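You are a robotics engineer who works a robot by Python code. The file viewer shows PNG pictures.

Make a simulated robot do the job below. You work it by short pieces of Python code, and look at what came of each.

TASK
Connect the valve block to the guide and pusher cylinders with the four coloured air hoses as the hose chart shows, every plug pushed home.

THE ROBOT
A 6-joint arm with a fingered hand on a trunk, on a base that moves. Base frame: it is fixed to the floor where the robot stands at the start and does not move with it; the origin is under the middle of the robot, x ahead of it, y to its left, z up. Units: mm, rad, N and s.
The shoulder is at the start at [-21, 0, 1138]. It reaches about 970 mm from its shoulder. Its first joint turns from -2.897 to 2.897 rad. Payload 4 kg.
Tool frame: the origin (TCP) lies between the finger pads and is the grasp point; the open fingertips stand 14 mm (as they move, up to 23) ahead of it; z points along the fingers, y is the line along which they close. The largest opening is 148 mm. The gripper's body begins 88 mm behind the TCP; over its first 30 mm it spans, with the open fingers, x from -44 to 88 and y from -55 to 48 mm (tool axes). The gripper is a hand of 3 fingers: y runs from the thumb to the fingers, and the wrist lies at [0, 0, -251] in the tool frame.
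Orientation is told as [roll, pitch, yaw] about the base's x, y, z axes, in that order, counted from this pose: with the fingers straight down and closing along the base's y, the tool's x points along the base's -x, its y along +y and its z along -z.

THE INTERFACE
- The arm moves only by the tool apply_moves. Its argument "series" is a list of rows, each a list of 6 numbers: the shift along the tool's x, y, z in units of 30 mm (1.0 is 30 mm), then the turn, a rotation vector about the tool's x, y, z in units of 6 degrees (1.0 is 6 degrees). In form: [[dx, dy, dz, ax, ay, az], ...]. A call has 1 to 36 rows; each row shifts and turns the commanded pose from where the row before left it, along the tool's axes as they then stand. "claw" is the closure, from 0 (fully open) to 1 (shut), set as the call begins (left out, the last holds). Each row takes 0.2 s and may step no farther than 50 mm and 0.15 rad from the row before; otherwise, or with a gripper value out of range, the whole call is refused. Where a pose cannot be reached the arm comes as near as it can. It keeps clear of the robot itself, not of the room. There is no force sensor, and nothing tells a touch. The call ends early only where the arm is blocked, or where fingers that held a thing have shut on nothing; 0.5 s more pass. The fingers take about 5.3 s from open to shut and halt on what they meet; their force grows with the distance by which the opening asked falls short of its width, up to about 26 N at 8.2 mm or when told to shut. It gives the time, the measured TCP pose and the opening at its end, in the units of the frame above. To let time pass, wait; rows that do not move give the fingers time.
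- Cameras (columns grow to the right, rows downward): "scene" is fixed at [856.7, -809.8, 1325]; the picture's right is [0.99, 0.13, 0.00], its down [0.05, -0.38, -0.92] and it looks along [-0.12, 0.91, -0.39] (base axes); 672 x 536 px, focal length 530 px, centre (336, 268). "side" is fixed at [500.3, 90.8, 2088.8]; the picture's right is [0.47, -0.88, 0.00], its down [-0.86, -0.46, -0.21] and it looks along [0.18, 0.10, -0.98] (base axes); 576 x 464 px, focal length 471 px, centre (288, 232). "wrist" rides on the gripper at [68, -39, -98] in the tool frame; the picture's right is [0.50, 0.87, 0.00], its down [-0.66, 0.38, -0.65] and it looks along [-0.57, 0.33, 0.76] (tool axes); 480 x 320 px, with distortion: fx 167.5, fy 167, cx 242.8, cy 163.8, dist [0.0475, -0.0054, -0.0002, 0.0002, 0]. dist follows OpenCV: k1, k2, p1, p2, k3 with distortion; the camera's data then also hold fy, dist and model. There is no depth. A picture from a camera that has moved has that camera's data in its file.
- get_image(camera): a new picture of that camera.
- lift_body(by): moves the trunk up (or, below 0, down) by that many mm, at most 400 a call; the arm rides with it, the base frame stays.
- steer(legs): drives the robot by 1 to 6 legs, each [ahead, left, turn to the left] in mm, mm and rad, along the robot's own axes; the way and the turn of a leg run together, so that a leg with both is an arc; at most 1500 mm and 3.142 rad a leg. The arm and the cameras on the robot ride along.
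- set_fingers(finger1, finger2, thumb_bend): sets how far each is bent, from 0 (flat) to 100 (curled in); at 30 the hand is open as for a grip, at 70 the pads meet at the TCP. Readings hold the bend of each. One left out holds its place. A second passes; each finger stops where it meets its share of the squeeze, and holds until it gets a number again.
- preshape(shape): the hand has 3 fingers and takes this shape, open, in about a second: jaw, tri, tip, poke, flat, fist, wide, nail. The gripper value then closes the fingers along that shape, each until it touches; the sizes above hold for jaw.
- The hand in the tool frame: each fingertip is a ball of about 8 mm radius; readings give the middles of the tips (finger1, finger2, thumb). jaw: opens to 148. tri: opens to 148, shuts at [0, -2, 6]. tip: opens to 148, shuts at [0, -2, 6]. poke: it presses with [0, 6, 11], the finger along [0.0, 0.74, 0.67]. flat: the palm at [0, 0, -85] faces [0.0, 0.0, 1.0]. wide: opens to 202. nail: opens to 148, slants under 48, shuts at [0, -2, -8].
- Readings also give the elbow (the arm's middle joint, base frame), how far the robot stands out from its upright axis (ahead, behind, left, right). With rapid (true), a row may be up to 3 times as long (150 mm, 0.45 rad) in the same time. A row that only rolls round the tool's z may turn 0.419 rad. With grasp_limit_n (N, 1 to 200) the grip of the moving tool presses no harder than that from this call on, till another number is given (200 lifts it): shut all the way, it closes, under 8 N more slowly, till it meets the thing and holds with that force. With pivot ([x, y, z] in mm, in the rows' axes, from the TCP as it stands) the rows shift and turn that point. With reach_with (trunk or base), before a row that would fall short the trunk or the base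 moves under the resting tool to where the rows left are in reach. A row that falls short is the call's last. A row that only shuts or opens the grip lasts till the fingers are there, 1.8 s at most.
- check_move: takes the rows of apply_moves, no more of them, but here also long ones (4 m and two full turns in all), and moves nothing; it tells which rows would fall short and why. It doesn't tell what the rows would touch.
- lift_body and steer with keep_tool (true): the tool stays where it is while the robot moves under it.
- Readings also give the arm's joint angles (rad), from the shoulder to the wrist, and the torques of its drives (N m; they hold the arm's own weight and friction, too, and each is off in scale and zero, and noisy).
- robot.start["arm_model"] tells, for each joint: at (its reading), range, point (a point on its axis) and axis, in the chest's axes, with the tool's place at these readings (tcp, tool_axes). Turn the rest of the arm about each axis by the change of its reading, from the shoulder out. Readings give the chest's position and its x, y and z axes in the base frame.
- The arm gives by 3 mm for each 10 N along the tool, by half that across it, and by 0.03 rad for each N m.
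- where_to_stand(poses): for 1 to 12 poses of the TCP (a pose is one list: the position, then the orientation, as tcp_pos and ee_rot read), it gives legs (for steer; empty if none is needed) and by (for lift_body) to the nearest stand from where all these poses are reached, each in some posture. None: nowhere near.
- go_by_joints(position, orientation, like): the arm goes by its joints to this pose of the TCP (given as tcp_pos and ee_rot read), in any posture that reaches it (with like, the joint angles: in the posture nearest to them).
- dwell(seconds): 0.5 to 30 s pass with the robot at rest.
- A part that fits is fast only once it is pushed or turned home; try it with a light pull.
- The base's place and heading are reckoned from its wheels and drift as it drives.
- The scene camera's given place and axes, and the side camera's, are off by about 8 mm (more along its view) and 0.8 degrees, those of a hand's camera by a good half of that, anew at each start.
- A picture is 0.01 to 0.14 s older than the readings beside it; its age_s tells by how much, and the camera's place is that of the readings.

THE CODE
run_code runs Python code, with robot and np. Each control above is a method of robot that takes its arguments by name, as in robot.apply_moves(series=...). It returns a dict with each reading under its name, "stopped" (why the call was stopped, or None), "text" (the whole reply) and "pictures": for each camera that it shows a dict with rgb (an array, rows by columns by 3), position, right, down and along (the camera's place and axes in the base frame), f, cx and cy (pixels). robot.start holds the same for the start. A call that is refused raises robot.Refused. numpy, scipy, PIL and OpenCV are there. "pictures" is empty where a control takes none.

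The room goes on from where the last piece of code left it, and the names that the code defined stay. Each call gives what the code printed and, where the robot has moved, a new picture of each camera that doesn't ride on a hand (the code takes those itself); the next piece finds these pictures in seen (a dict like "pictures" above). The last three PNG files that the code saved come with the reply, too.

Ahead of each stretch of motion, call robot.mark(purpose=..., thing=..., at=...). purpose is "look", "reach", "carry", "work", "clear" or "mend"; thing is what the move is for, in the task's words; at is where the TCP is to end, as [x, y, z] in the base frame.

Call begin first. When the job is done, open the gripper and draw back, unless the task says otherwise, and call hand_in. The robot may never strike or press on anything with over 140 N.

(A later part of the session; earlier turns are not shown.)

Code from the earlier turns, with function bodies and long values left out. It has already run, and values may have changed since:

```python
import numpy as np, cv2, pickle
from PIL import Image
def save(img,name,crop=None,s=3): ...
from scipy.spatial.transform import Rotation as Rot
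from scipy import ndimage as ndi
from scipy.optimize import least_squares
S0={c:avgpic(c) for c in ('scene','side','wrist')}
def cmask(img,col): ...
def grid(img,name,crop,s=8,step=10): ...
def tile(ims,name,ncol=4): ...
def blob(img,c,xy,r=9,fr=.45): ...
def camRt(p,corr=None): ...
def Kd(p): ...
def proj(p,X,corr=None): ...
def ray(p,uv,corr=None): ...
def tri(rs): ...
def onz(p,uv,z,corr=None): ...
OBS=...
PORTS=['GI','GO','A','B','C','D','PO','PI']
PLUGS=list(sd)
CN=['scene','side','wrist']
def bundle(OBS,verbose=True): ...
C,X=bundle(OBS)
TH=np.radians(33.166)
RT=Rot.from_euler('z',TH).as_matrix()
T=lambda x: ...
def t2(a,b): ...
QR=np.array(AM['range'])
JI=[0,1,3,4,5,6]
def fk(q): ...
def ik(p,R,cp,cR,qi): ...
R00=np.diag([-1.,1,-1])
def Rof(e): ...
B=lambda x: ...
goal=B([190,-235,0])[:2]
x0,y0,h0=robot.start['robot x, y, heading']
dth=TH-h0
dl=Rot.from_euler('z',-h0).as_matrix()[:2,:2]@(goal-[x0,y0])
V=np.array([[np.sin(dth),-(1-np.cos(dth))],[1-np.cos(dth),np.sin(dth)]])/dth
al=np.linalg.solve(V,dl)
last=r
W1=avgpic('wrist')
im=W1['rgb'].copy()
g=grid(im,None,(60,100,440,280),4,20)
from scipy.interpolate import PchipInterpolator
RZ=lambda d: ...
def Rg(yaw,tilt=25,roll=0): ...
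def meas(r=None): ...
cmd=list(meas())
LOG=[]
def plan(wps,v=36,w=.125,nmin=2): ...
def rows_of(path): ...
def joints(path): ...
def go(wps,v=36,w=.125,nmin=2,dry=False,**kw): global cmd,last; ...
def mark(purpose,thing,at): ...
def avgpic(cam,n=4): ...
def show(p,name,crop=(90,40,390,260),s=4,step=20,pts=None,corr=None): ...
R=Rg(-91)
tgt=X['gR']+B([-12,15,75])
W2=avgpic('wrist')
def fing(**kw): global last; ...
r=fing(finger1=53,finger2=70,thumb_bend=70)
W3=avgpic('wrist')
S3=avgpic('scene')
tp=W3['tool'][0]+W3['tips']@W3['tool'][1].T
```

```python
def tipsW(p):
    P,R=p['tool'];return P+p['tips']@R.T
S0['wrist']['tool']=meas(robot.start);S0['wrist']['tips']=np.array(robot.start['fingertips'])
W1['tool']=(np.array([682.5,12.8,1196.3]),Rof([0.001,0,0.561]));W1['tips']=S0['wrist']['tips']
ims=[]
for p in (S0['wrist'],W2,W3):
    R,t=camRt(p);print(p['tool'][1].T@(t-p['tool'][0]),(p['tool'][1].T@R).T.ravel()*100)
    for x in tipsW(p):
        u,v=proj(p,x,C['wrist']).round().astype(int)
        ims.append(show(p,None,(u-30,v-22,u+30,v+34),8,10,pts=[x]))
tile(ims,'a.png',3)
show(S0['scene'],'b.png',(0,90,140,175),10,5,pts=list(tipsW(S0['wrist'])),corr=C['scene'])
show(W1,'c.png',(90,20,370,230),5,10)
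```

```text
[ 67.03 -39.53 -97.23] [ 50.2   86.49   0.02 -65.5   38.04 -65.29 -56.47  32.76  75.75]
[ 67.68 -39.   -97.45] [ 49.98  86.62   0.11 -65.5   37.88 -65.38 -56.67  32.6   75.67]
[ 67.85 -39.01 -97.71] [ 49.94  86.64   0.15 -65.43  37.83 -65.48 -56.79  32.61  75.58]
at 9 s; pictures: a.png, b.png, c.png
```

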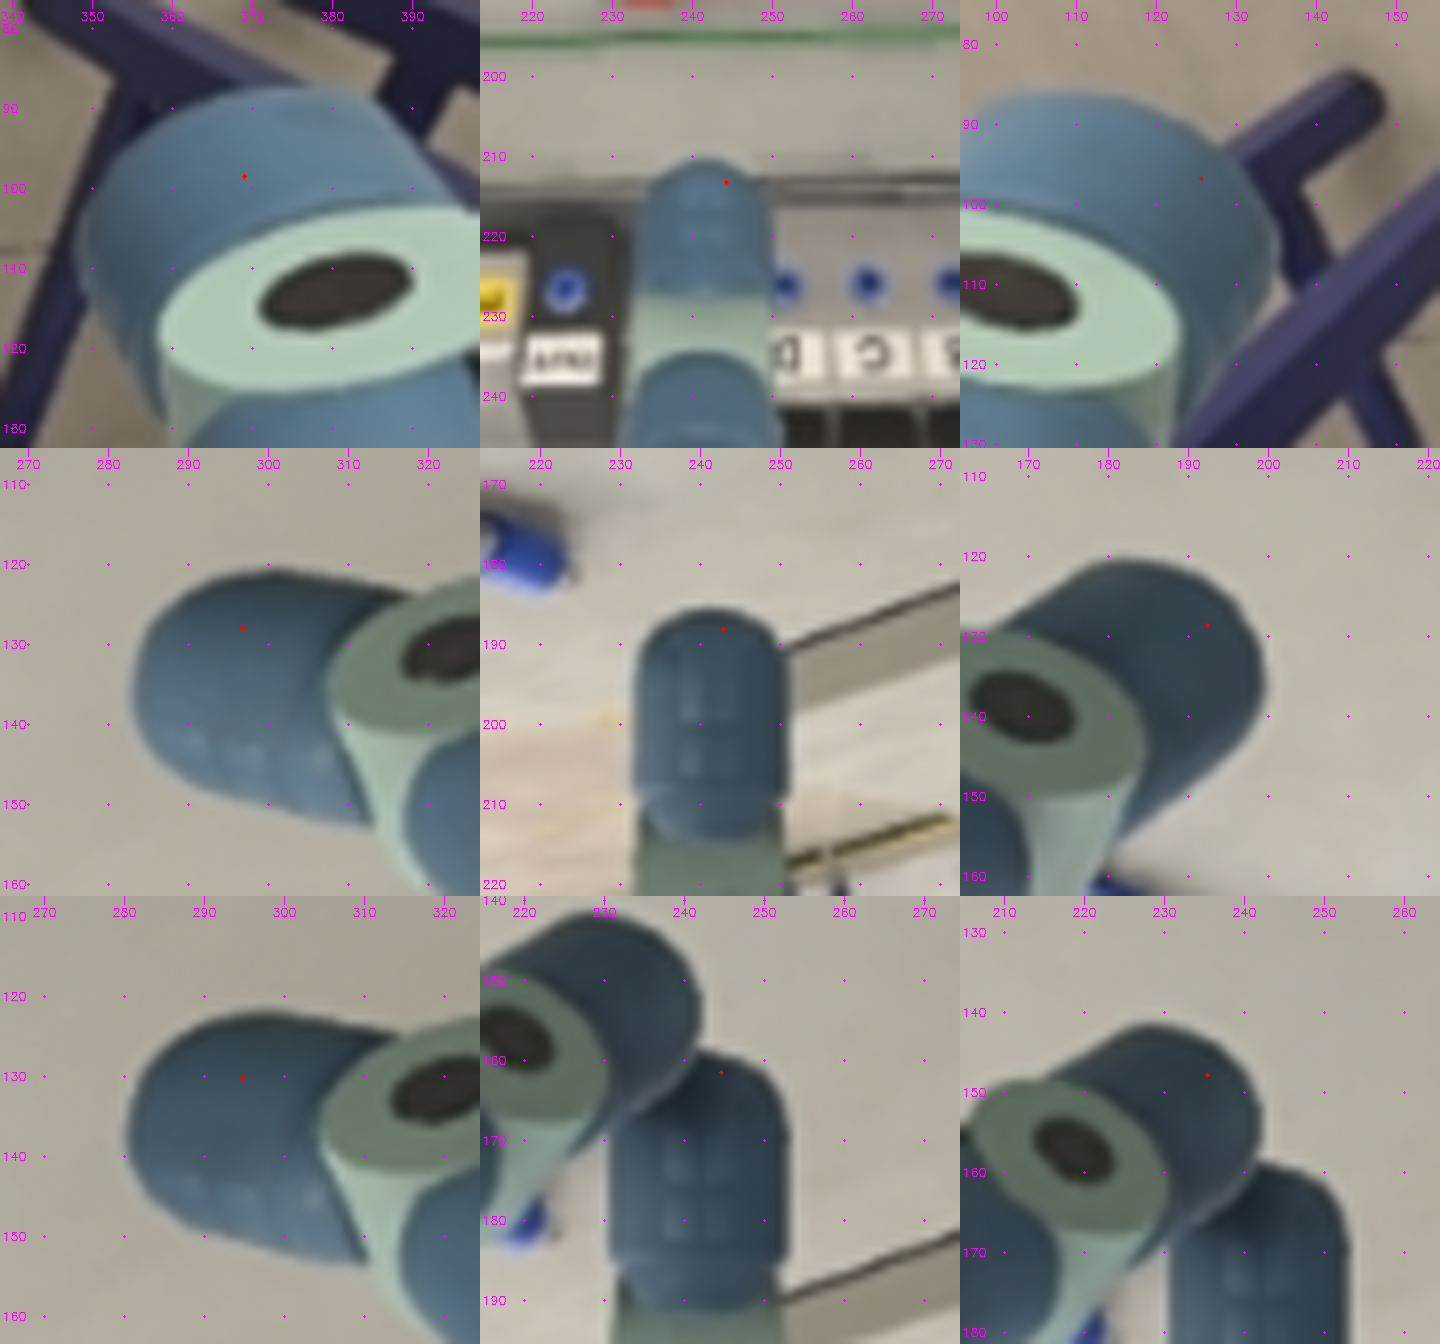

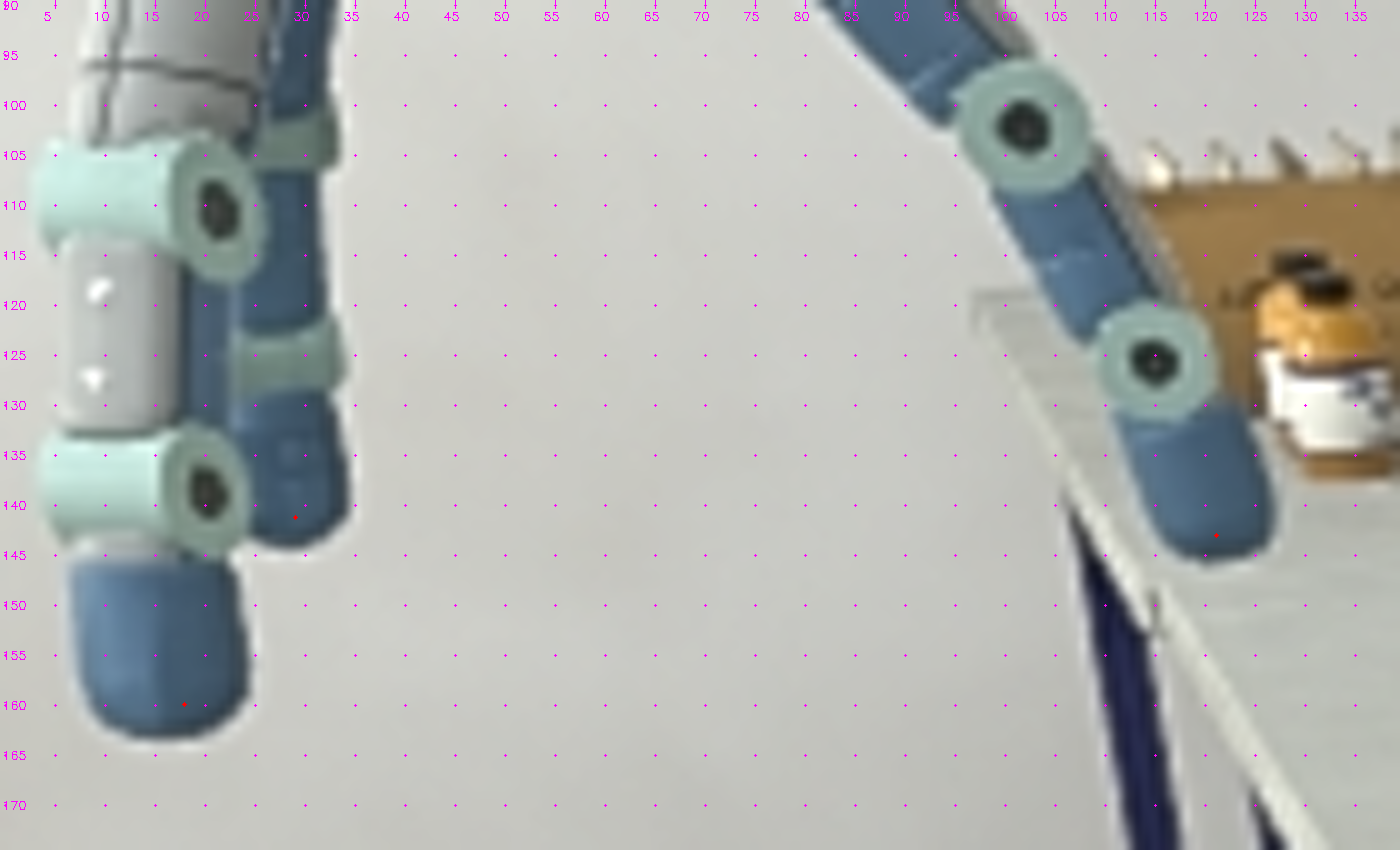

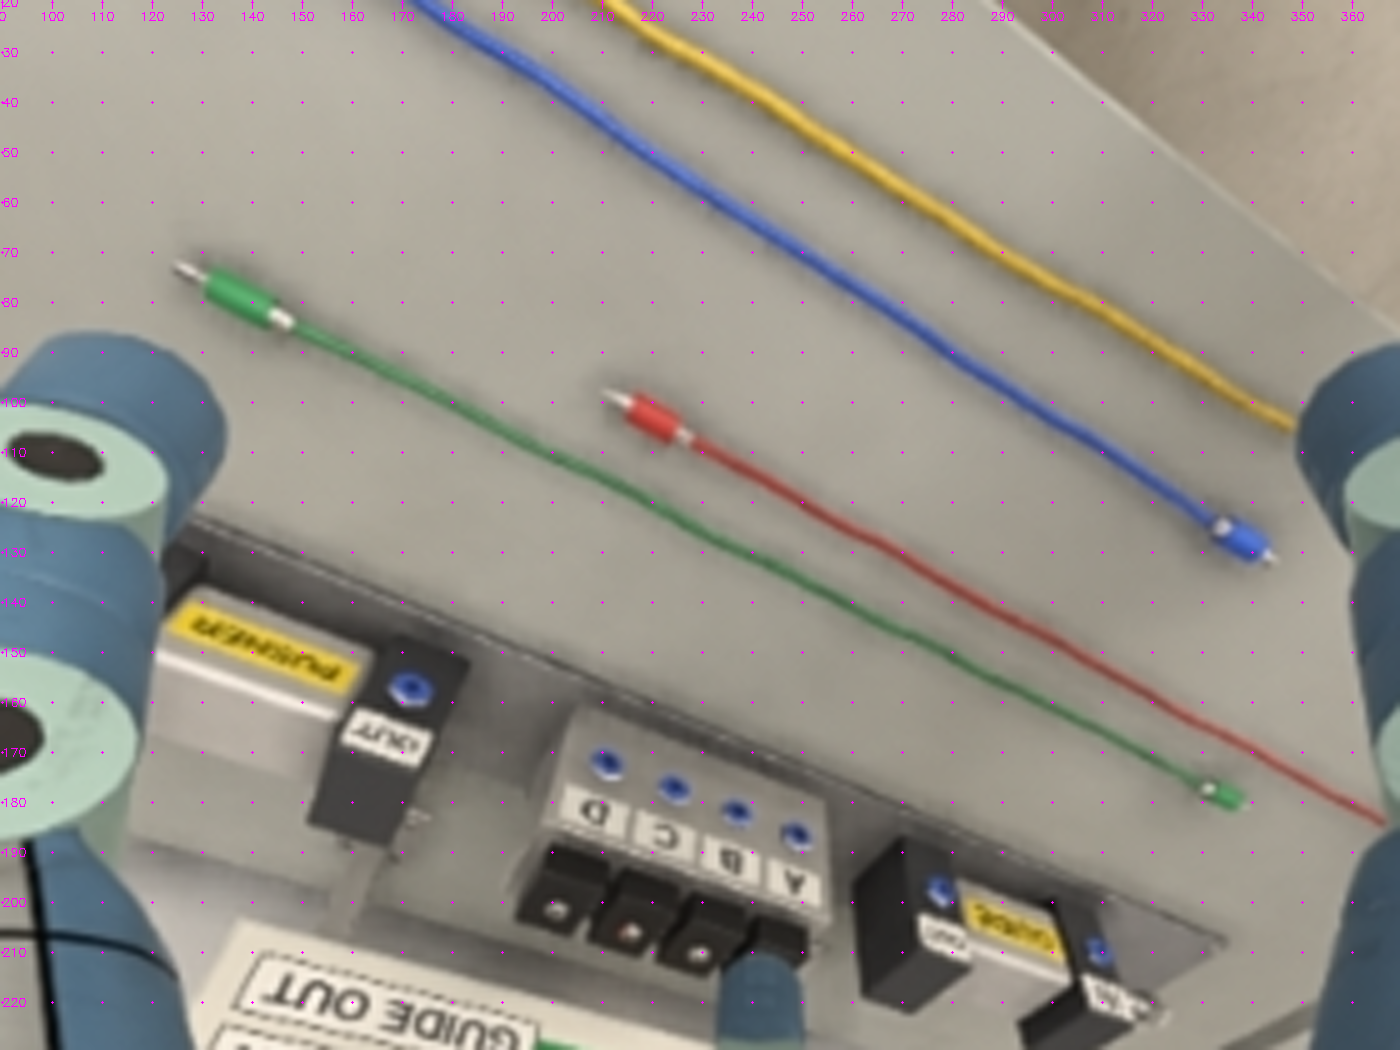

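```python
def portuv(p,uv,r):
    img=p['rgb'];x,y=int(round(uv[0])),int(round(uv[1]));s=6
    f=cv2.resize(img[y-r:y+r+1,x-r:x+r+1].astype(np.float32),None,fx=s,fy=s,interpolation=cv2.INTER_CUBIC)
    m=f[...,2]-f[...,0];lo=np.percentile(m,20);lab,n=ndi.label(m>lo+.5*(np.percentile(m,99)-lo))
    i=max(range(1,n+1),key=lambda i:(lab==i).sum());yy,xx=ndi.center_of_mass(ndi.binary_fill_holes(lab==i))
    return ((xx+.5)/s-.5+x-r,(yy+.5)/s-.5+y-r)
o1={'PO':(171.8,157.0),'D':(211,171.8),'C':(224.4,176.8),'B':(237.1,181.6),'A':(249.1,186.2),'GO':(277.9,197.2),'GI':(309.5,209.5),'gR':(137.8,79),'rR':(220,102.9),'bL':(337.6,127.4),'gL':(333.8,178.3),'tD':(200.8,201.6),'tC':(215.5,206),'tB':(229.3,210.3)}
print({k:np.round(portuv(W1,o1[k],6),1) for k in ['PO','D','C','B','A','GO']})
OBS2=[(c,p,o,True) for c,p,o in OBS]+[('wrist',W1,o1,False),('wrist',W2,{'gR':(241.5,90.3),'s1':(383,114.8),'bR':(216.6,178.3)},False),('wrist',W3,{'gR':(241.5,90.3),'s1':(382.8,114.8),'yR':(120.5,158)},False)]
AZ=np.radians([30,150,270]);ER=np.c_[np.cos(AZ),np.sin(AZ),0*AZ];ET=np.c_[-np.sin(AZ),np.cos(AZ),0*AZ];EZ=np.array([0,0,1.])
RS=[82,41.4,39.6,8.]
# picture, camera, finger, config, side, mid, dist
CAPS=[(S0['wrist'],'wrist',0,0,-1,(398.8,169.4),(380.4,113)),(S0['wrist'],'wrist',2,0,1,(83.3,166.8),(100.6,110.8)),
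(W2,'wrist',0,1,-1,(375.6,168.5),(323.3,130.6)),(W2,'wrist',2,1,1,(97,166.3),(169.3,138.8)),
(W3,'wrist',0,2,-1,(371.8,168.3),(320,131.7)),(W3,'wrist',2,3,1,(166.3,174.3),(218.6,157.3)),
(S3,'scene',2,3,-1,(391.7,285.8),(407,300.3)),(S3,'scene',0,2,1,(452,270.5),(452,292.3)),
(S0['scene'],'scene',2,0,-1,(21.4,110.5),(20.3,138.8)),(S0['scene'],'scene',1,0,1,(101.8,102.2),(114.9,125.6))]
S0['scene']['tool']=S0['wrist']['tool']
SIL=[(0,0,{'l':348,'t':87.3}),(1,0,{'t':210.3}),(2,0,{'r':135.5,'t':86}),(0,1,{'l':283,'t':121}),(1,1,{'t':185.5,'l':231.9,'r':251.1}),(2,1,{'r':199.6,'t':120.3}),(0,2,{'l':280.4,'t':122}),(1,3,{'t':158.4,'l':230.9,'r':252.8}),(2,3,{'r':242.2,'t':141.5})]
CT=dict(W3);CT.update(position=[67.7,-39.1,-97.6],right=[.5,.8660,0],down=[-.6552,.3783,-.654],along=[-.5664,.327,.7565])
def sphere_outline(p,c,rad,corr):
    R,t=camRt(p,corr);d=c-t;D=np.linalg.norm(d);d/=D;a=np.cross(d,[0,0,1]);a/=np.linalg.norm(a);b=np.cross(d,a);th=np.linspace(0,2*np.pi,90)
    return proj(p,c-d*rad*rad/D+rad*np.sqrt(1-rad*rad/D/D)*(np.outer(np.cos(th),a)+np.outer(np.sin(th),b)),corr)
SC=np.array([1,1,1,.001,.001,.001])
def bundle2(OBS,usesil=True,off0=None):
    names=sorted({k for _,_,o,_ in OBS for k in o if sum(k in oo for _,_,oo,_ in OBS)>1})
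    nW=len(OBS)
    x0=np.r_[np.zeros(18+3),[68,-45,80,-14,58,-40,51,-10,57,-40,50,-10,38,-35,21,-8],[32,19,8,8,8,0],np.zeros(6*nW),np.array([X[k] for k in names]).ravel()]
    def un(x): return {c:x[6*i:6*i+6]*SC for i,c in enumerate(CN)},x[18:21],x[21:37].reshape(4,4),x[37:43],x[43:43+6*nW].reshape(-1,6),dict(zip(names,x[43+6*nW:].reshape(-1,3)))
    def res(x):
        C,od,J,G,N,X=un(x);r=[];Ro=Rot.from_euler('z',od[2]*.001).as_matrix();to=np.r_[od[:2],0]
        for (c,p,o,st),n in zip(OBS,N):
            ks=[k for k in o if k in X];P=np.array([X[k] for k in ks])
            if st and c=='wrist':P=(P-to)@Ro
            r+=list(((proj(p,P,C[c]+(n*SC if c=='wrist' else 0))-np.array([o[k] for k in ks]))/.25).ravel());r+=list(n/[.3,.3,.3,1.2,1.2,1.2])
        for p,c,f,k,s,m,d in CAPS:
            P=np.array([ER[f]*J[k,0]+EZ*J[k,1]+s*ET[f]*G[2],ER[f]*J[k,2]+EZ*J[k,3]+s*ET[f]*G[3]])
            if c=='wrist': uv=proj(CT,P,C[c])
            else:
                P=p['tool'][0]+P@p['tool'][1].T
                if p is S0['scene']:P=P@Ro.T+to
                uv=proj(p,P,C[c])
            r+=list(((uv-[m,d])/.4).ravel())
        for k in range(4):
            r+=[(np.linalg.norm(J[k,:2]-J[k,2:])-G[0])/.1,(np.linalg.norm(J[k,2:]-[RS[k],6.2])-G[1])/.4]
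        for f,k,e in SIL:
            tip=np.array([RS[k],6.2]);dl=tip-J[k,2:];tip=tip-G[5]*dl/np.linalg.norm(dl)
            uv=sphere_outline(CT,ER[f]*tip[0]+EZ*tip[1],G[4],C['wrist'])
            for s,val in e.items(): r.append(({'l':uv[:,0].min(),'r':uv[:,0].max(),'t':uv[:,1].min()}[s]-val)/(.7 if usesil else 30))
        if off0 is not None:r.append((G[5]-off0)/.01)
        for c in CN:
            s=.55 if c=='wrist' else 1
            r+=list(C[c]/(s*np.array([6,6,9,.01,.01,.01])))
        r+=list(od/[5,5,10])
        for grp in (PORTS,PLUGS):
            z=np.array([X[k][2] for k in grp]);r+=list((z-z.mean())/.2)
        return np.array(r)
    s=least_squares(res,x0);C_,od,J,G,N,X_=un(s.x);sig=np.sqrt(np.diag(np.linalg.inv(s.jac.T@s.jac)))
    print('cost',s.cost,len(s.fun),'od',od,'G',G,'sig wrist',sig[12:18],'sig off',sig[42]);print(J)
    for c in C_: print(c,C_[c][:3],np.degrees(C_[c][3:]))
    print({k:T(X_[k]) for k in ['GI','D','PI','gR']})
    return C_,X_,J,G
a=bundle2(OBS2,False);b=bundle2(OBS2,True);c_=bundle2(OBS2,True,0)
```

```text
{'PO': array([171.9, 157. ]), 'D': array([211. , 171.9]), 'C': array([224.5, 177.2]), 'B': array([237.2, 182.1]), 'A': array([249.1, 186.5]), 'GO': array([277.7, 197.4])}
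cost 423.2523149491766 298 od [-0.67  3.81 -4.39] G [34.48 20.86  8.68  7.51  9.29  1.68] sig wrist [0.18 1.   1.15 1.47 1.57 0.9 ] sig off 16.51765606954737
[[ 66.25 -46.68  78.36 -14.39]
 [ 62.31 -44.34  51.65 -11.58]
 [ 60.52 -43.31  53.29  -9.59]
 [ 41.85 -37.85  19.92 -11.25]]
scene [-4.71  2.86  4.7 ] [-0.43  0.69  0.72]
side [-0.01 -0.9  -3.11] [ 0.4  -0.49  0.36]
wrist [ 1.49 -6.98  4.79] [-0.47 -0.4  -0.32]
{'GI': array([879.39,  98.4 , 910.89]), 'D': array([ 877.32, -311.04,  910.85]), 'PI': array([ 874.81, -582.5 ,  910.81]), 'gR': array([ 729.84, -560.76,  856.94])}
cost 429.51522646628314 298 od [-0.32  3.56 -4.08] G [34.45 22.07  8.49  7.33  8.92  2.1 ] sig wrist [0.17 0.39 0.48 1.39 1.39 0.85] sig off 0.45123274745098907
[[ 66.06 -48.08  78.18 -15.81]
 [ 62.13 -45.76  51.49 -13.02]
 [ 60.36 -44.74  53.17 -11.05]
 [ 41.71 -39.28  19.82 -12.68]]
scene [-4.41  1.3   4.91] [-0.44  0.66  0.72]
side [ 0.15 -0.84 -3.7 ] [ 0.4  -0.51  0.33]
wrist [ 1.42 -5.83  3.96] [-0.45 -0.36 -0.33]
{'GI': array([878.85,  98.49, 912.29]), 'D': array([ 877.  , -310.68,  912.24]), 'PI': array([ 874.66, -581.93,  912.2 ]), 'gR': array([ 729.75, -560.29,  858.42])}
cost 441.12152882316457 299 od [ 0.2   3.52 -3.97] G [34.43 21.33  8.43  7.28  8.45  0.  ] sig wrist [0.16 0.35 0.42 1.38 1.38 0.85] sig off 0.00999723616587466
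[[ 65.98 -47.25  78.11 -14.99]
 [ 62.05 -44.93  51.44 -12.19]
 [ 60.28 -43.89  53.11 -10.21]
 [ 41.65 -38.44  19.77 -11.85]]
scene [-3.98  1.94  5.53] [-0.45  0.64  0.73]
side [ 0.17 -1.16 -2.02] [ 0.38 -0.49  0.33]
wrist [ 1.45 -6.26  4.7 ] [-0.41 -0.38 -0.33]
{'GI': array([878.69,  97.75, 911.4 ]), 'D': array([ 876.91, -311.06,  911.36]), 'PI': array([ 874.6 , -582.14,  911.32]), 'gR': array([ 729.72, -560.6 ,  857.69])}
at 9 s; pictures: none, as the robot has not moved
```

```python
C2,X2,J,G=b
for c,p,o,st in OBS2:
    if st and c=='wrist':continue
    print(c,{k:tuple(np.round(proj(p,X2[k],C2[c])-o[k],1).tolist()) for k in o})
for p,c,f,k,s,m,d in CAPS:
    P=np.array([ER[f]*J[k,0]+EZ*J[k,1]+s*ET[f]*G[2],ER[f]*J[k,2]+EZ*J[k,3]+s*ET[f]*G[3]])
    uv=proj(CT,P,C2[c]) if c=='wrist' else proj(p,p['tool'][0]+P@p['tool'][1].T,C2[c])
    print(c,f,k,(uv-[m,d]).ravel())
```

```text
scene {'gL': (0.0, -0.1), 'gR': (-0.3, 0.1), 'rL': (0.1, 0.1), 'rR': (-0.1, -0.1), 'bL': (-0.0, -0.1), 'bR': (0.1, 0.1), 'yL': (-0.0, -0.0), 'yR': (0.0, 0.2), 'GI': (0.1, -0.0), 'GO': (-0.1, -0.0), 'A': (0.1, 0.1), 'B': (0.0, 0.1), 'C': (0.0, -0.0), 'D': (0.1, -0.1), 'PO': (0.2, -0.1), 'PI': (0.0, -0.1), 's1': (-0.1, 0.0), 's2': (0.0, -0.0), 's3': (0.1, -0.0), 'tA': (-0.1, 0.0), 'tB': (-0.0, 0.1), 'tC': (-0.0, 0.1), 'tD': (-0.1, 0.1)}
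side {'gL': (-0.0, 0.1), 'gR': (0.0, 0.1), 'rL': (-0.0, 0.0), 'rR': (0.1, 0.0), 'bL': (-0.1, -0.2), 'bR': (-0.1, -0.1), 'yL': (0.0, -0.0), 'yR': (-0.1, -0.2), 'GI': (-0.2, 0.1), 'GO': (0.1, -0.1), 'A': (-0.0, 0.0), 'B': (-0.0, 0.0), 'C': (0.1, -0.0), 'D': (0.1, -0.0), 'PO': (-0.1, 0.1), 'PI': (-0.0, 0.1), 's1': (0.3, -0.0), 's2': (-0.0, 0.0), 's3': (-0.0, 0.1), 'tA': (0.0, -0.1), 'tB': (-0.0, 0.1), 'tC': (0.0, 0.0), 'tD': (0.1, -0.1)}
wrist {'PO': (0.4, -0.1), 'D': (0.4, 0.1), 'C': (0.3, 0.1), 'B': (0.3, 0.1), 'A': (0.2, 0.1), 'GO': (0.2, 0.0), 'GI': (0.2, -0.1), 'gR': (0.2, 0.2), 'rR': (0.2, 0.2), 'bL': (0.4, -0.1), 'gL': (0.2, 0.1), 'tD': (0.2, 0.2), 'tC': (0.2, 0.3), 'tB': (0.2, 0.3)}
wrist {'gR': (0.2, 0.2), 's1': (0.4, 0.1), 'bR': (-0.0, 0.6)}
wrist {'gR': (0.0, 0.3), 's1': (-0.2, 0.2), 'yR': (-0.1, 0.5)}
wrist 0 0 [-1.08 -0.53  0.8  -0.39]
wrist 2 0 [-1.06  0.21  0.79  0.7 ]
wrist 0 1 [ 3.77 -0.14 -5.27  4.33]
wrist 2 1 [ 3.68  0.42 -5.18 -4.61]
wrist 0 2 [ 0.01 -0.1   0.07 -0.1 ]
wrist 2 3 [-0.01 -0.09 -0.02 -0.19]
scene 2 3 [ 0.15 -0.28  0.4  -0.03]
scene 0 2 [-0.32 -0.21 -0.36 -0.2 ]
scene 2 0 [-0.29 -0.04 -0.18  0.34]
scene 1 0 [-0.31  0.14  0.17  0.31]
at 9 s; pictures: none, as the robot has not moved
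```

```python
CAPS=[c for c in CAPS if not(c[2]==2 and c[3]==1)];SIL=[s for s in SIL if not(s[0]==2 and s[1]==1)]
a=bundle2(OBS2,False);b=bundle2(OBS2,True);c_=bundle2(OBS2,True,0)
```

```text
cost 33.27058910614869 292 od [ 0.08  1.11 -3.94] G [34.28 22.4   8.61  7.79  8.96  1.94] sig wrist [0.2  1.01 1.16 1.48 1.61 1.04] sig off 17.123773785936944
[[ 66.29 -48.14  78.31 -16.05]
 [ 61.44 -45.16  54.87 -11.51]
 [ 60.55 -44.61  53.3  -11.12]
 [ 42.   -39.38  20.09 -13.02]]
scene [-1.24  1.59  4.27] [-0.43  0.43  0.63]
side [ 0.77 -0.36 -4.96] [ 0.37 -0.56  0.1 ]
wrist [ 0.81 -5.98  3.6 ] [-0.42 -0.08 -0.47]
{'GI': array([876.58, 100.21, 912.12]), 'D': array([ 876.39, -309.47,  912.07]), 'PI': array([ 875.17, -580.94,  912.02]), 'gR': array([ 729.99, -559.87,  858.26])}
cost 40.03542869501424 292 od [ 0.65  1.21 -3.68] G [34.24 22.41  8.41  7.59  8.87  1.96] sig wrist [0.18 0.4  0.48 1.4  1.44 0.97] sig off 0.45383628111039787
[[ 66.09 -48.18  78.11 -16.11]
 [ 61.25 -45.24  54.7  -11.63]
 [ 60.37 -44.69  53.15 -11.23]
 [ 41.83 -39.42  19.97 -13.07]]
scene [-1.28  1.28  4.97] [-0.45  0.44  0.65]
side [ 0.79 -0.65 -3.76] [ 0.36 -0.55  0.11]
wrist [ 0.88 -5.71  3.83] [-0.39 -0.11 -0.45]
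{'GI': array([876.54,  99.38, 912.23]), 'D': array([ 876.24, -309.78,  912.18]), 'PI': array([ 874.96, -580.97,  912.13]), 'gR': array([ 729.88, -559.93,  858.52])}
cost 50.030502149394025 293 od [ 1.06  1.22 -3.6 ] G [34.23 21.66  8.36  7.57  8.47  0.  ] sig wrist [0.18 0.36 0.42 1.39 1.43 0.97] sig off 0.009997275907370786
[[ 66.04 -47.31  78.06 -15.26]
 [ 61.19 -44.35  54.65 -10.75]
 [ 60.31 -43.79  53.1  -10.34]
 [ 41.81 -38.54  19.95 -12.2 ]]
scene [-0.98  1.98  5.5 ] [-0.46  0.43  0.67]
side [ 0.8  -0.92 -2.23] [ 0.34 -0.53  0.11]
wrist [ 0.9  -6.2   4.56] [-0.36 -0.13 -0.45]
{'GI': array([876.46,  98.72, 911.31]), 'D': array([ 876.18, -310.16,  911.26]), 'PI': array([ 874.9 , -581.22,  911.22]), 'gR': array([ 729.84, -560.24,  857.73])}
at 9 s; pictures: none, as the robot has not moved
```

```python
C={k:(b[0][k]+c_[0][k])/2 for k in CN};X={k:(b[1][k]+c_[1][k])/2 for k in b[1]}
def circ(c,a,r,n=48):
    e1=np.cross(a,[0,0,1.]);e1/=np.linalg.norm(e1);e2=np.cross(e1,a);th=np.linspace(0,2*np.pi,n,endpoint=False)
    return c+r*(np.outer(np.cos(th),e1)+np.outer(np.sin(th),e2))
def adir(yaw,pitch=0):
    y,p=np.radians([yaw,pitch]);return B([np.cos(y)*np.cos(p),np.sin(y)*np.cos(p),np.sin(p)])
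DIM=dict(L=26,r=8,ls=14,rs=4,lf=9,rf=5.3)
def draw(g,p,crop,s,P,corr,colr=(255,0,0),hull=False):
    uv=(proj(p,P,corr)-crop[:2]+.5)*s
    uv=(uv*8).astype(np.int32)
    if hull:uv=cv2.convexHull(uv)
    cv2.polylines(g,[uv],True,colr,1,cv2.LINE_AA,3)
def drawplug(g,p,crop,s,c,a,corr,colr=(255,0,255)):
    D=DIM;h=D['L']/2
    for t0,t1,r in [(-h,h,D['r']),(h,h+D['ls'],D['rs']),(-h-D['lf'],-h,D['rf'])]:
        draw(g,p,crop,s,np.r_[circ(c+a*t0,a,r),circ(c+a*t1,a,r)],corr,colr,True)
def plugview(p,cam,c,a,half=30,s=10):
    u,v=proj(p,c,C[cam]).round().astype(int);crop=(max(u-half,0),max(v-half,0),u+half,v+half)
    g=grid(p['rgb'],None,crop,s,10);drawplug(g,p,crop,s,c,a,C[cam]);return g
ims=[plugview(W3,'wrist',X['gR'],adir(-90),24),plugview(S0['scene'],'scene',X['gR'],adir(-90),24),plugview(W1,'wrist',X['gR'],adir(-90),24),
plugview(S0['scene'],'scene',X['bR'],adir(-90),24),plugview(S0['scene'],'scene',X['yR'],adir(-88),24),plugview(W3,'wrist',X['yR'],adir(-88),24)]
tile(ims,'a.png',3)
ims=[]
for k in ['PI','PO','D']:
    p=S0['scene'];u,v=proj(p,X[k],C['scene']).round().astype(int);crop=(u-15,v-15,u+15,v+15);g=grid(p['rgb'],None,crop,16,10)
    for t,r_ in[(0,4),(0,9),(8,10)]:draw(g,p,crop,16,circ(X[k]+adir(0)*t,adir(0),r_),C['scene'])
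    ims.append(g)
tile(ims,'b.png',3)
print('valve top front right',t2((431,232.5),(333,160.5)),'PO top front right',t2((469.5,252.5),(377.5,158.5)),'PI',t2((532,285),(437,153)))
print({k:T(X[k]) for k in PORTS})
```

```text
valve top front right [ 884.38 -337.37  969.02] PO top front right [ 883.45 -451.72  965.96] PI [ 884.19 -603.09  964.77]
{'GI': array([876.5 ,  99.05, 911.77]), 'GO': array([876.09, -51.33, 911.72]), 'A': array([ 876.25, -171.94,  911.78]), 'B': array([ 876.21, -217.88,  911.77]), 'C': array([ 876.19, -263.89,  911.75]), 'D': array([ 876.21, -309.97,  911.72]), 'PO': array([ 875.38, -430.76,  911.74]), 'PI': array([ 874.93, -581.1 ,  911.67])}
at 9 s; pictures: a.png, b.png
```

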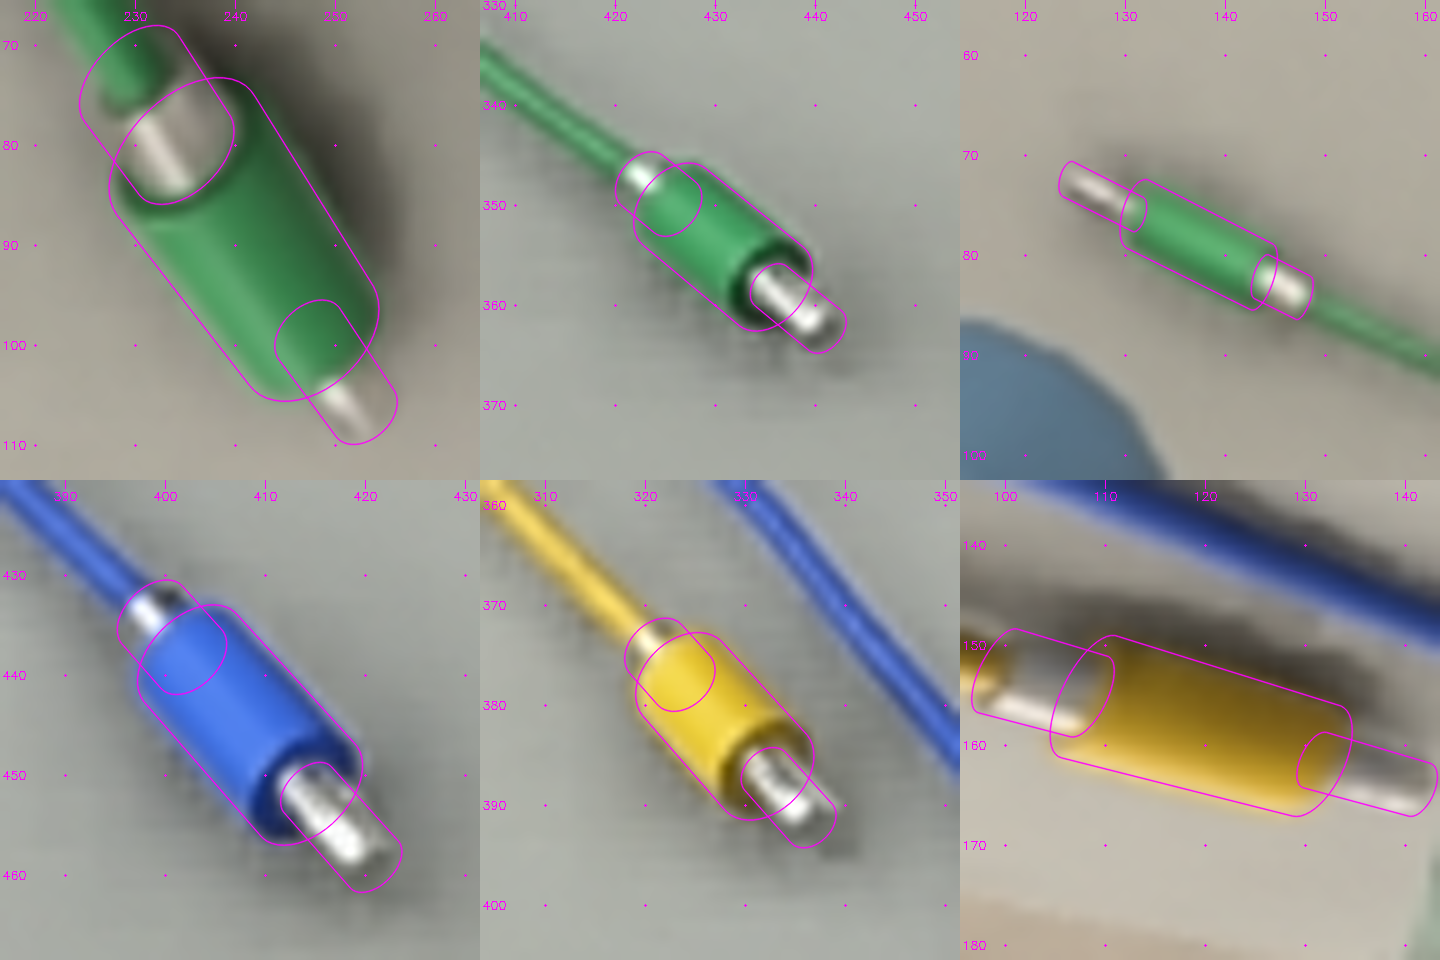

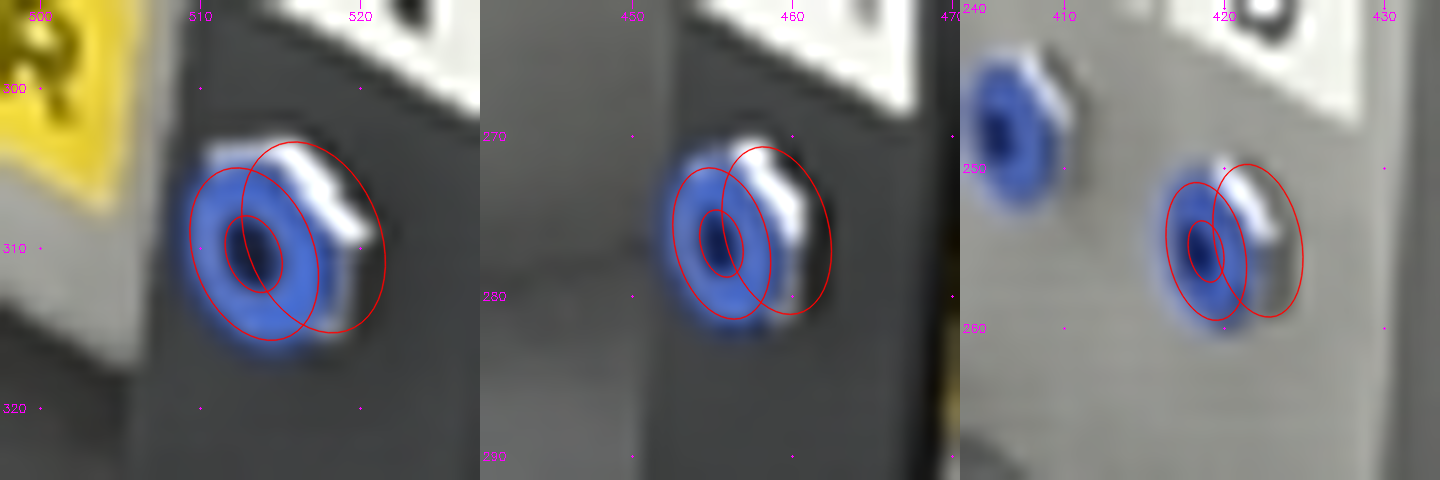

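```python
ZP=float(np.mean([X[k][2] for k in PLUGS]));DIM['lf']=8
TILT,ROLL=24,-4
def RG(yaw):return Rg(yaw,TILT,ROLL)
def rb(b):return 8+(70-b)*1.85
def grasp_pose(c,yaw,side=0.,up=0.,back=0.):
    R=RG(yaw);F=RT@RZ(yaw)
    th=ER[2]*9.8+EZ*6.3
    return c+F@np.array([-13.5-back,-16.2-side,0.9+up])-R@th,R
def finger_pts(tips):
    out=[]
    for f in range(3):
        r=tips[f]@ER[f];z=tips[f][2];k=-0.15 if f==2 else .67
        def ch(x):
            a=np.array([x[0],x[0]-x[1],x[0]-x[1]*(1+k)]);L=np.array([49,34.2,22])
            return np.c_[37.5+np.r_[0,np.cumsum(L*np.sin(a))],-88+np.r_[0,np.cumsum(L*np.cos(a))]]
        s=least_squares(lambda x:ch(x)[-1]-[r,z],[.3,.6]);P=ch(s.x)
        out.append(np.outer(P[:,0],ER[f])+np.outer(P[:,1],EZ))
    return out
def finger_mask(p,cam,rad=9.3):
    m=np.zeros(p['rgb'].shape[:2],np.uint8);P,R=p['tool']
    for ch in finger_pts(p['tips']):
        W=P+ch@R.T
        for i in range(3):
            uv=np.r_[sphere_outline(p,W[i],rad+.7,C[cam]),sphere_outline(p,W[i+1],rad+(.7 if i<2 else -.7),C[cam])]
            cv2.fillConvexPoly(m,cv2.convexHull(np.clip(uv,-3000,3000).round().astype(np.int32)),1)
    return m
def cscore(f,c):
    f=f.astype(float);R,G,Bl=f[...,0],f[...,1],f[...,2];s=R+G+Bl+30
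    return {'blue':(Bl-G)/s*1.,'red':(R-G)/s*.7,'green':(G-np.maximum(R,Bl))/s*1.3,'yellow':(G-Bl)/s*.75}[c]
def samp(img,uv): return np.stack([ndi.map_coordinates(img[...,k].astype(float),[uv[...,1],uv[...,0]],order=1,mode='nearest') for k in range(3)],-1)
def body_uv(p,cam,c,a):
    return proj(p,np.r_[circ(c-a*13,a,7.6),circ(c-a*12.5,a,8),circ(c+a*12.5,a,8),circ(c+a*13,a,7.6)],C[cam])
def plug_edges(p,cam,c,a,colr,w,fm):
    uv=body_uv(p,cam,c,a);H=cv2.convexHull(uv.astype(np.float32))[:,0].astype(float);H=np.r_[H,H[:1]];ctr=uv.mean(0)
    L=np.r_[0,np.cumsum(np.linalg.norm(np.diff(H,axis=0),axis=1))];s=np.arange(0,L[-1],1.)
    f=lambda s:np.c_[np.interp(s%L[-1],L,H[:,0]),np.interp(s%L[-1],L,H[:,1])]
    P=f(s);t=f(s+.6)-f(s-.6);n=np.c_[t[:,1],-t[:,0]];n/=np.linalg.norm(n,axis=1)[:,None];n*=np.sign(((P-ctr)*n).sum(1))[:,None]
    behind=(camRt(p,C[cam])[1]-c)@a<0
    oc=np.r_[circ(c-a*13,a,5.3),circ(c-a*24,a,5.3)] if behind else np.r_[circ(c+a*13,a,4),circ(c+a*27,a,4)]
    Ho=cv2.convexHull(proj(p,oc,C[cam]).astype(np.float32));ts=np.linspace(-w,w,25);E=[]
    prof=samp(p['rgb'],P[:,None]+ts[None,:,None]*n[:,None])
    for q,m,pr in zip(P,n,prof):
        if cv2.pointPolygonTest(Ho,tuple(map(float,q)),True)>-2:continue
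        i,j=int(round(q[1])),int(round(q[0]))
        if not(0<=i<fm.shape[0] and 0<=j<fm.shape[1]) or fm[i,j]:continue
        ci,co=pr[:3].mean(0),pr[-3:].mean(0)
        if cscore(ci,colr)<.10 or cscore(co,colr)>cscore(ci,colr)*.65:continue
        Wm=np.eye(3)-.6*np.ones((3,3))/3;d=(co-ci)@Wm;al=((pr-ci)@Wm)@d/(d@d)
        k=np.where((al[:-1]<.5)&(al[1:]>=.5))[0]
        if len(k)!=1:continue
        k=k[0];E.append(np.r_[q+m*(ts[k]+(ts[1]-ts[0])*(.5-al[k])/(al[k+1]-al[k])),m])
    return np.array(E).reshape(-1,4)
def fitplug(views,colr,c,yaw,pitch=0,sig=(5,5,5,10,10),ws=(5,3.5,2.5,2.2,2.2),quiet=False):
    x0=np.r_[T(c),yaw,pitch];x=x0.copy()
    fms=[finger_mask(p,cam) if 'tips' in p else np.zeros(p['rgb'].shape[:2]) for p,cam in views]
    for w in ws:
        Es=[plug_edges(p,cam,B(x[:3]),adir(*x[3:]),colr,w if cam=='wrist' else min(w,2),fm) for (p,cam),fm in zip(views,fms)]
        def res(x):
            r=[(x-x0)/np.array(sig)]
            for (p,cam),E in zip(views,Es):
                if len(E):r.append(((body_uv(p,cam,B(x[:3]),adir(*x[3:]))@E[:,2:].T).max(0)-(E[:,:2]*E[:,2:]).sum(1))/.6)
            return np.concatenate(r)
        s=least_squares(res,x,loss='soft_l1');x=s.x
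    if not quiet:print('plug',x,'n',[len(E) for E in Es],'rms px',round(.6*np.sqrt(np.mean(s.fun[5:]**2)),2),'sig',np.sqrt(np.diag(np.linalg.inv(s.jac.T@s.jac))))
    ims=[]
    for (p,cam),E in zip(views,Es):
        half=45 if cam=='wrist' else 22;sc_=8 if cam=='wrist' else 16
        u,v=proj(p,B(x[:3]),C[cam]).round().astype(int);g=plugview(p,cam,B(x[:3]),adir(*x[3:]),half,sc_)
        for e in E:cv2.circle(g,(int((e[0]-max(u-half,0)+.5)*sc_),int((e[1]-max(v-half,0)+.5)*sc_)),1,(255,255,255),-1)
        ims.append(g)
    return B(x[:3]),x[3],x[4],ims
c,yaw,pit,ims=fitplug([(W3,'wrist'),(S3,'scene')],'green',X['gR'],-90,0,(5,5,.5,10,.5))
mark('reach','green hose plug',grasp_pose(c,yaw)[0])
go([grasp_pose(c,yaw,4,22,3)])
fing(finger2=70,thumb_bend=69)
W4=avgpic('wrist');S4=avgpic('scene')
c,yaw,pit,ims=fitplug([(W4,'wrist'),(S4,'scene')],'green',c,yaw,0,(5,5,5,10,10));tile(ims,'a.png',2)
c,yaw,pit,ims=fitplug([(W4,'wrist'),(W3,'wrist')],'green',c,yaw,0,(5,5,5,10,10));tile(ims,'b.png',2)
c,yaw,pit,ims=fitplug([(W4,'wrist')],'green',c,yaw,0,(5,5,5,10,10))
print(ZP)
```

```text
plug [ 730.33 -560.28  857.92  -89.89   -0.1 ] n [70, 41] rms px 0.24 sig [0.08 0.24 0.18 0.39 0.46]
t 9.9 rows 3 stopped None at [ 716.94 -550.5   891.8 ] err [ 1.3  -1.5   2.14] [ 0.03 -0.14  0.04] tq [1.18, -23.67, 0.19, -4.53, -0.42, 0.05, 0.03]
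t 10.8 bend [53.0, 70.0, 69.0] tips [[34.0, 20.3, 6.5], [-6.9, 2.9, 6.3], [0.5, -10.1, 6.4]] w 30.0 stopped None err [ 1.14 -1.75  2.14]
plug [ 730.8  -559.65  857.25  -89.75   -0.14] n [73, 41] rms px 0.29 sig [0.09 0.32 0.16 0.45 0.9 ]
plug [ 729.45 -563.59  853.85  -89.04    8.3 ] n [74, 69] rms px 0.24 sig [0.17 0.64 0.61 0.62 2.33]
plug [ 729.82 -562.62  854.64  -89.03    5.98] n [73] rms px 0.24 sig [0.45 1.62 1.34 0.94 3.59]
858.0624684088484
at 11 s; pictures: scene, side, a.png, b.png
```

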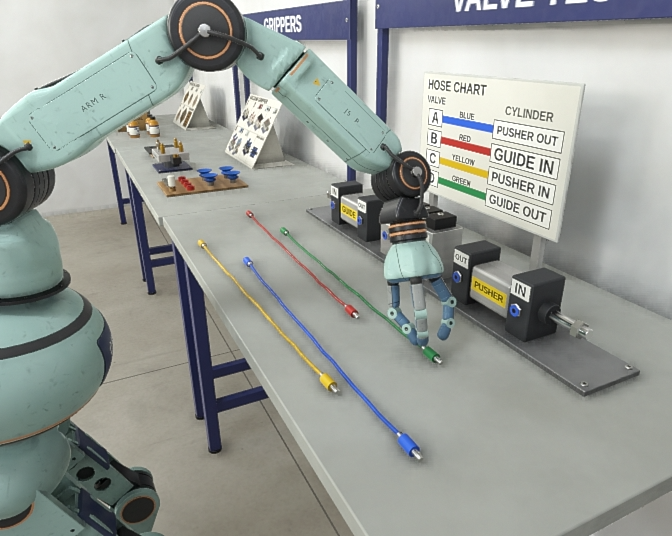

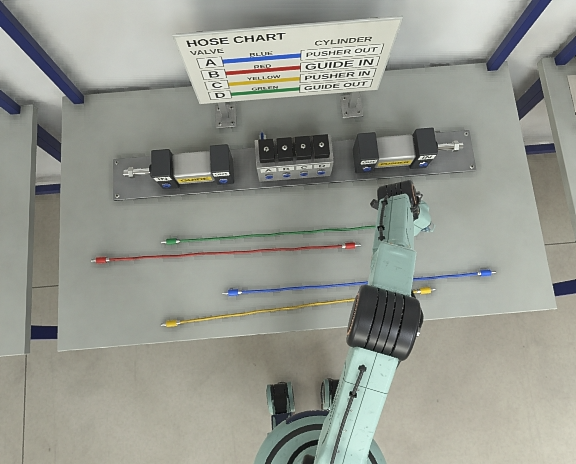

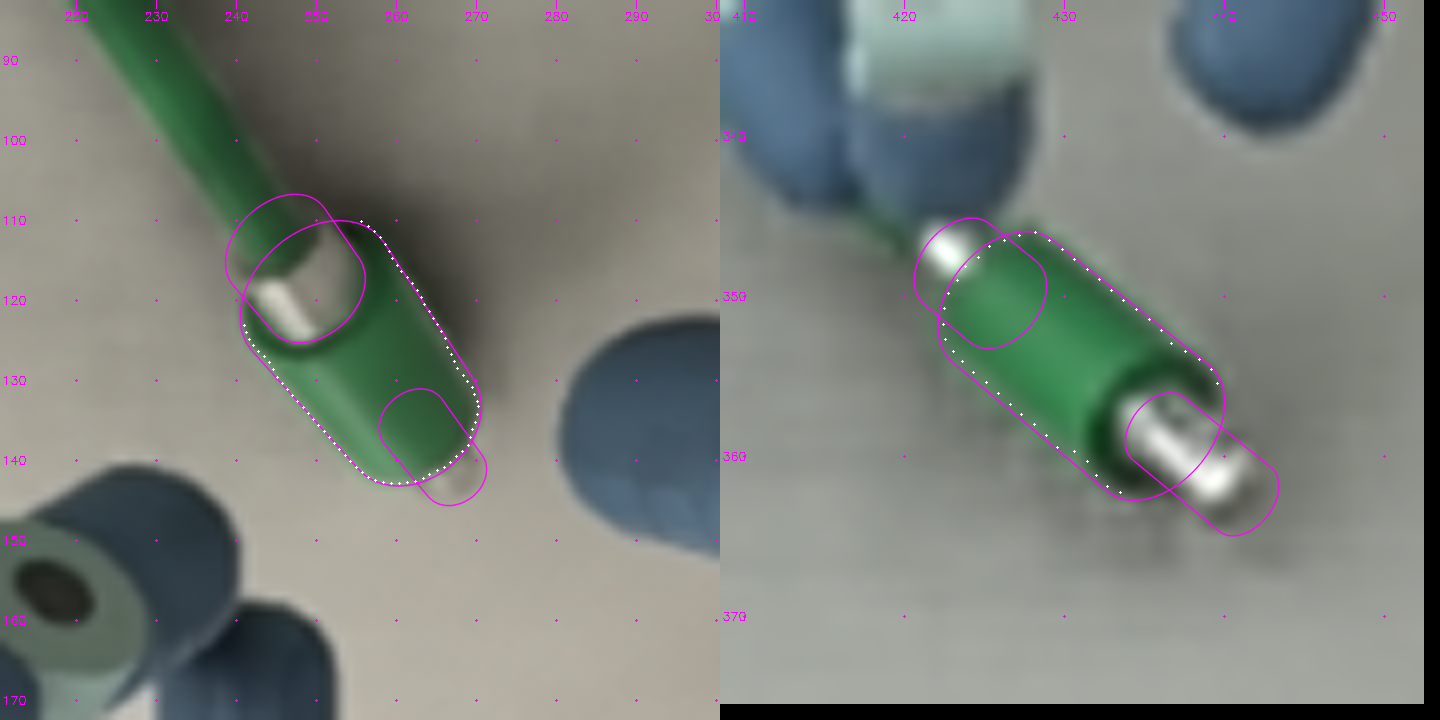

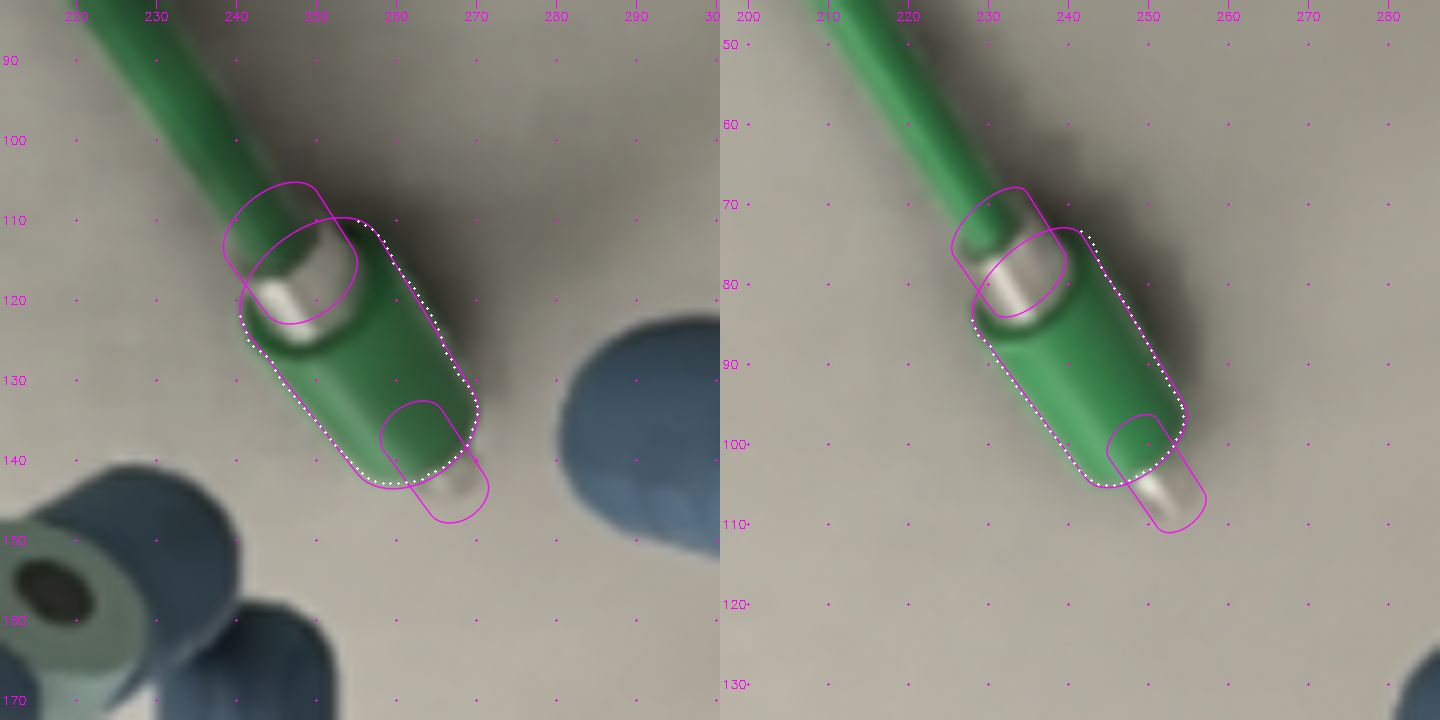

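```python
c,yaw,pit,ims=fitplug([(W4,'wrist'),(S4,'scene')],'green',X['gR'],-90,0,(5,5,.3,10,.3))
def rebase():
    global cmd
    cmd=list(meas())
rebase()
go([grasp_pose(c,yaw,.7,0,0)],v=15)
W5=avgpic('wrist');S5=avgpic('scene')
c5,yaw5,pit,ims=fitplug([(W5,'wrist'),(S5,'scene')],'green',c,yaw,0,(5,5,.3,10,.3));tile(ims,'a.png',2)
def tips_rel(c,yaw,pit=0):
    P,R=meas();F=RT@RZ(yaw)@Rot.from_euler('y',-pit,degrees=True).as_matrix()
    return (P+np.array(last['fingertips'])@R.T-c)@F
print(tips_rel(c5,yaw5))
```

```text
plug [ 730.82 -559.57  857.33  -89.84   -0.05] n [73, 41] rms px 0.29 sig [0.08 0.27 0.16 0.36 0.3 ]
t 12.1 rows 4 stopped None at [ 719.63 -550.58  867.9 ] err [0.2  0.71 0.83] [-0.5   0.03 -0.02] tq [1.07, -22.48, 0.08, -3.62, -0.22, -0.02, 0.03]
plug [ 730.88 -561.2   857.29  -90.61   -0.02] n [69, 21] rms px 0.43 sig [0.11 0.49 0.18 0.45 0.29]
[[ -7.77  27.78   2.17]
 [ -2.41 -16.     7.67]
 [-15.25 -15.76   0.9 ]]
at 12 s; pictures: scene, side, a.png
```

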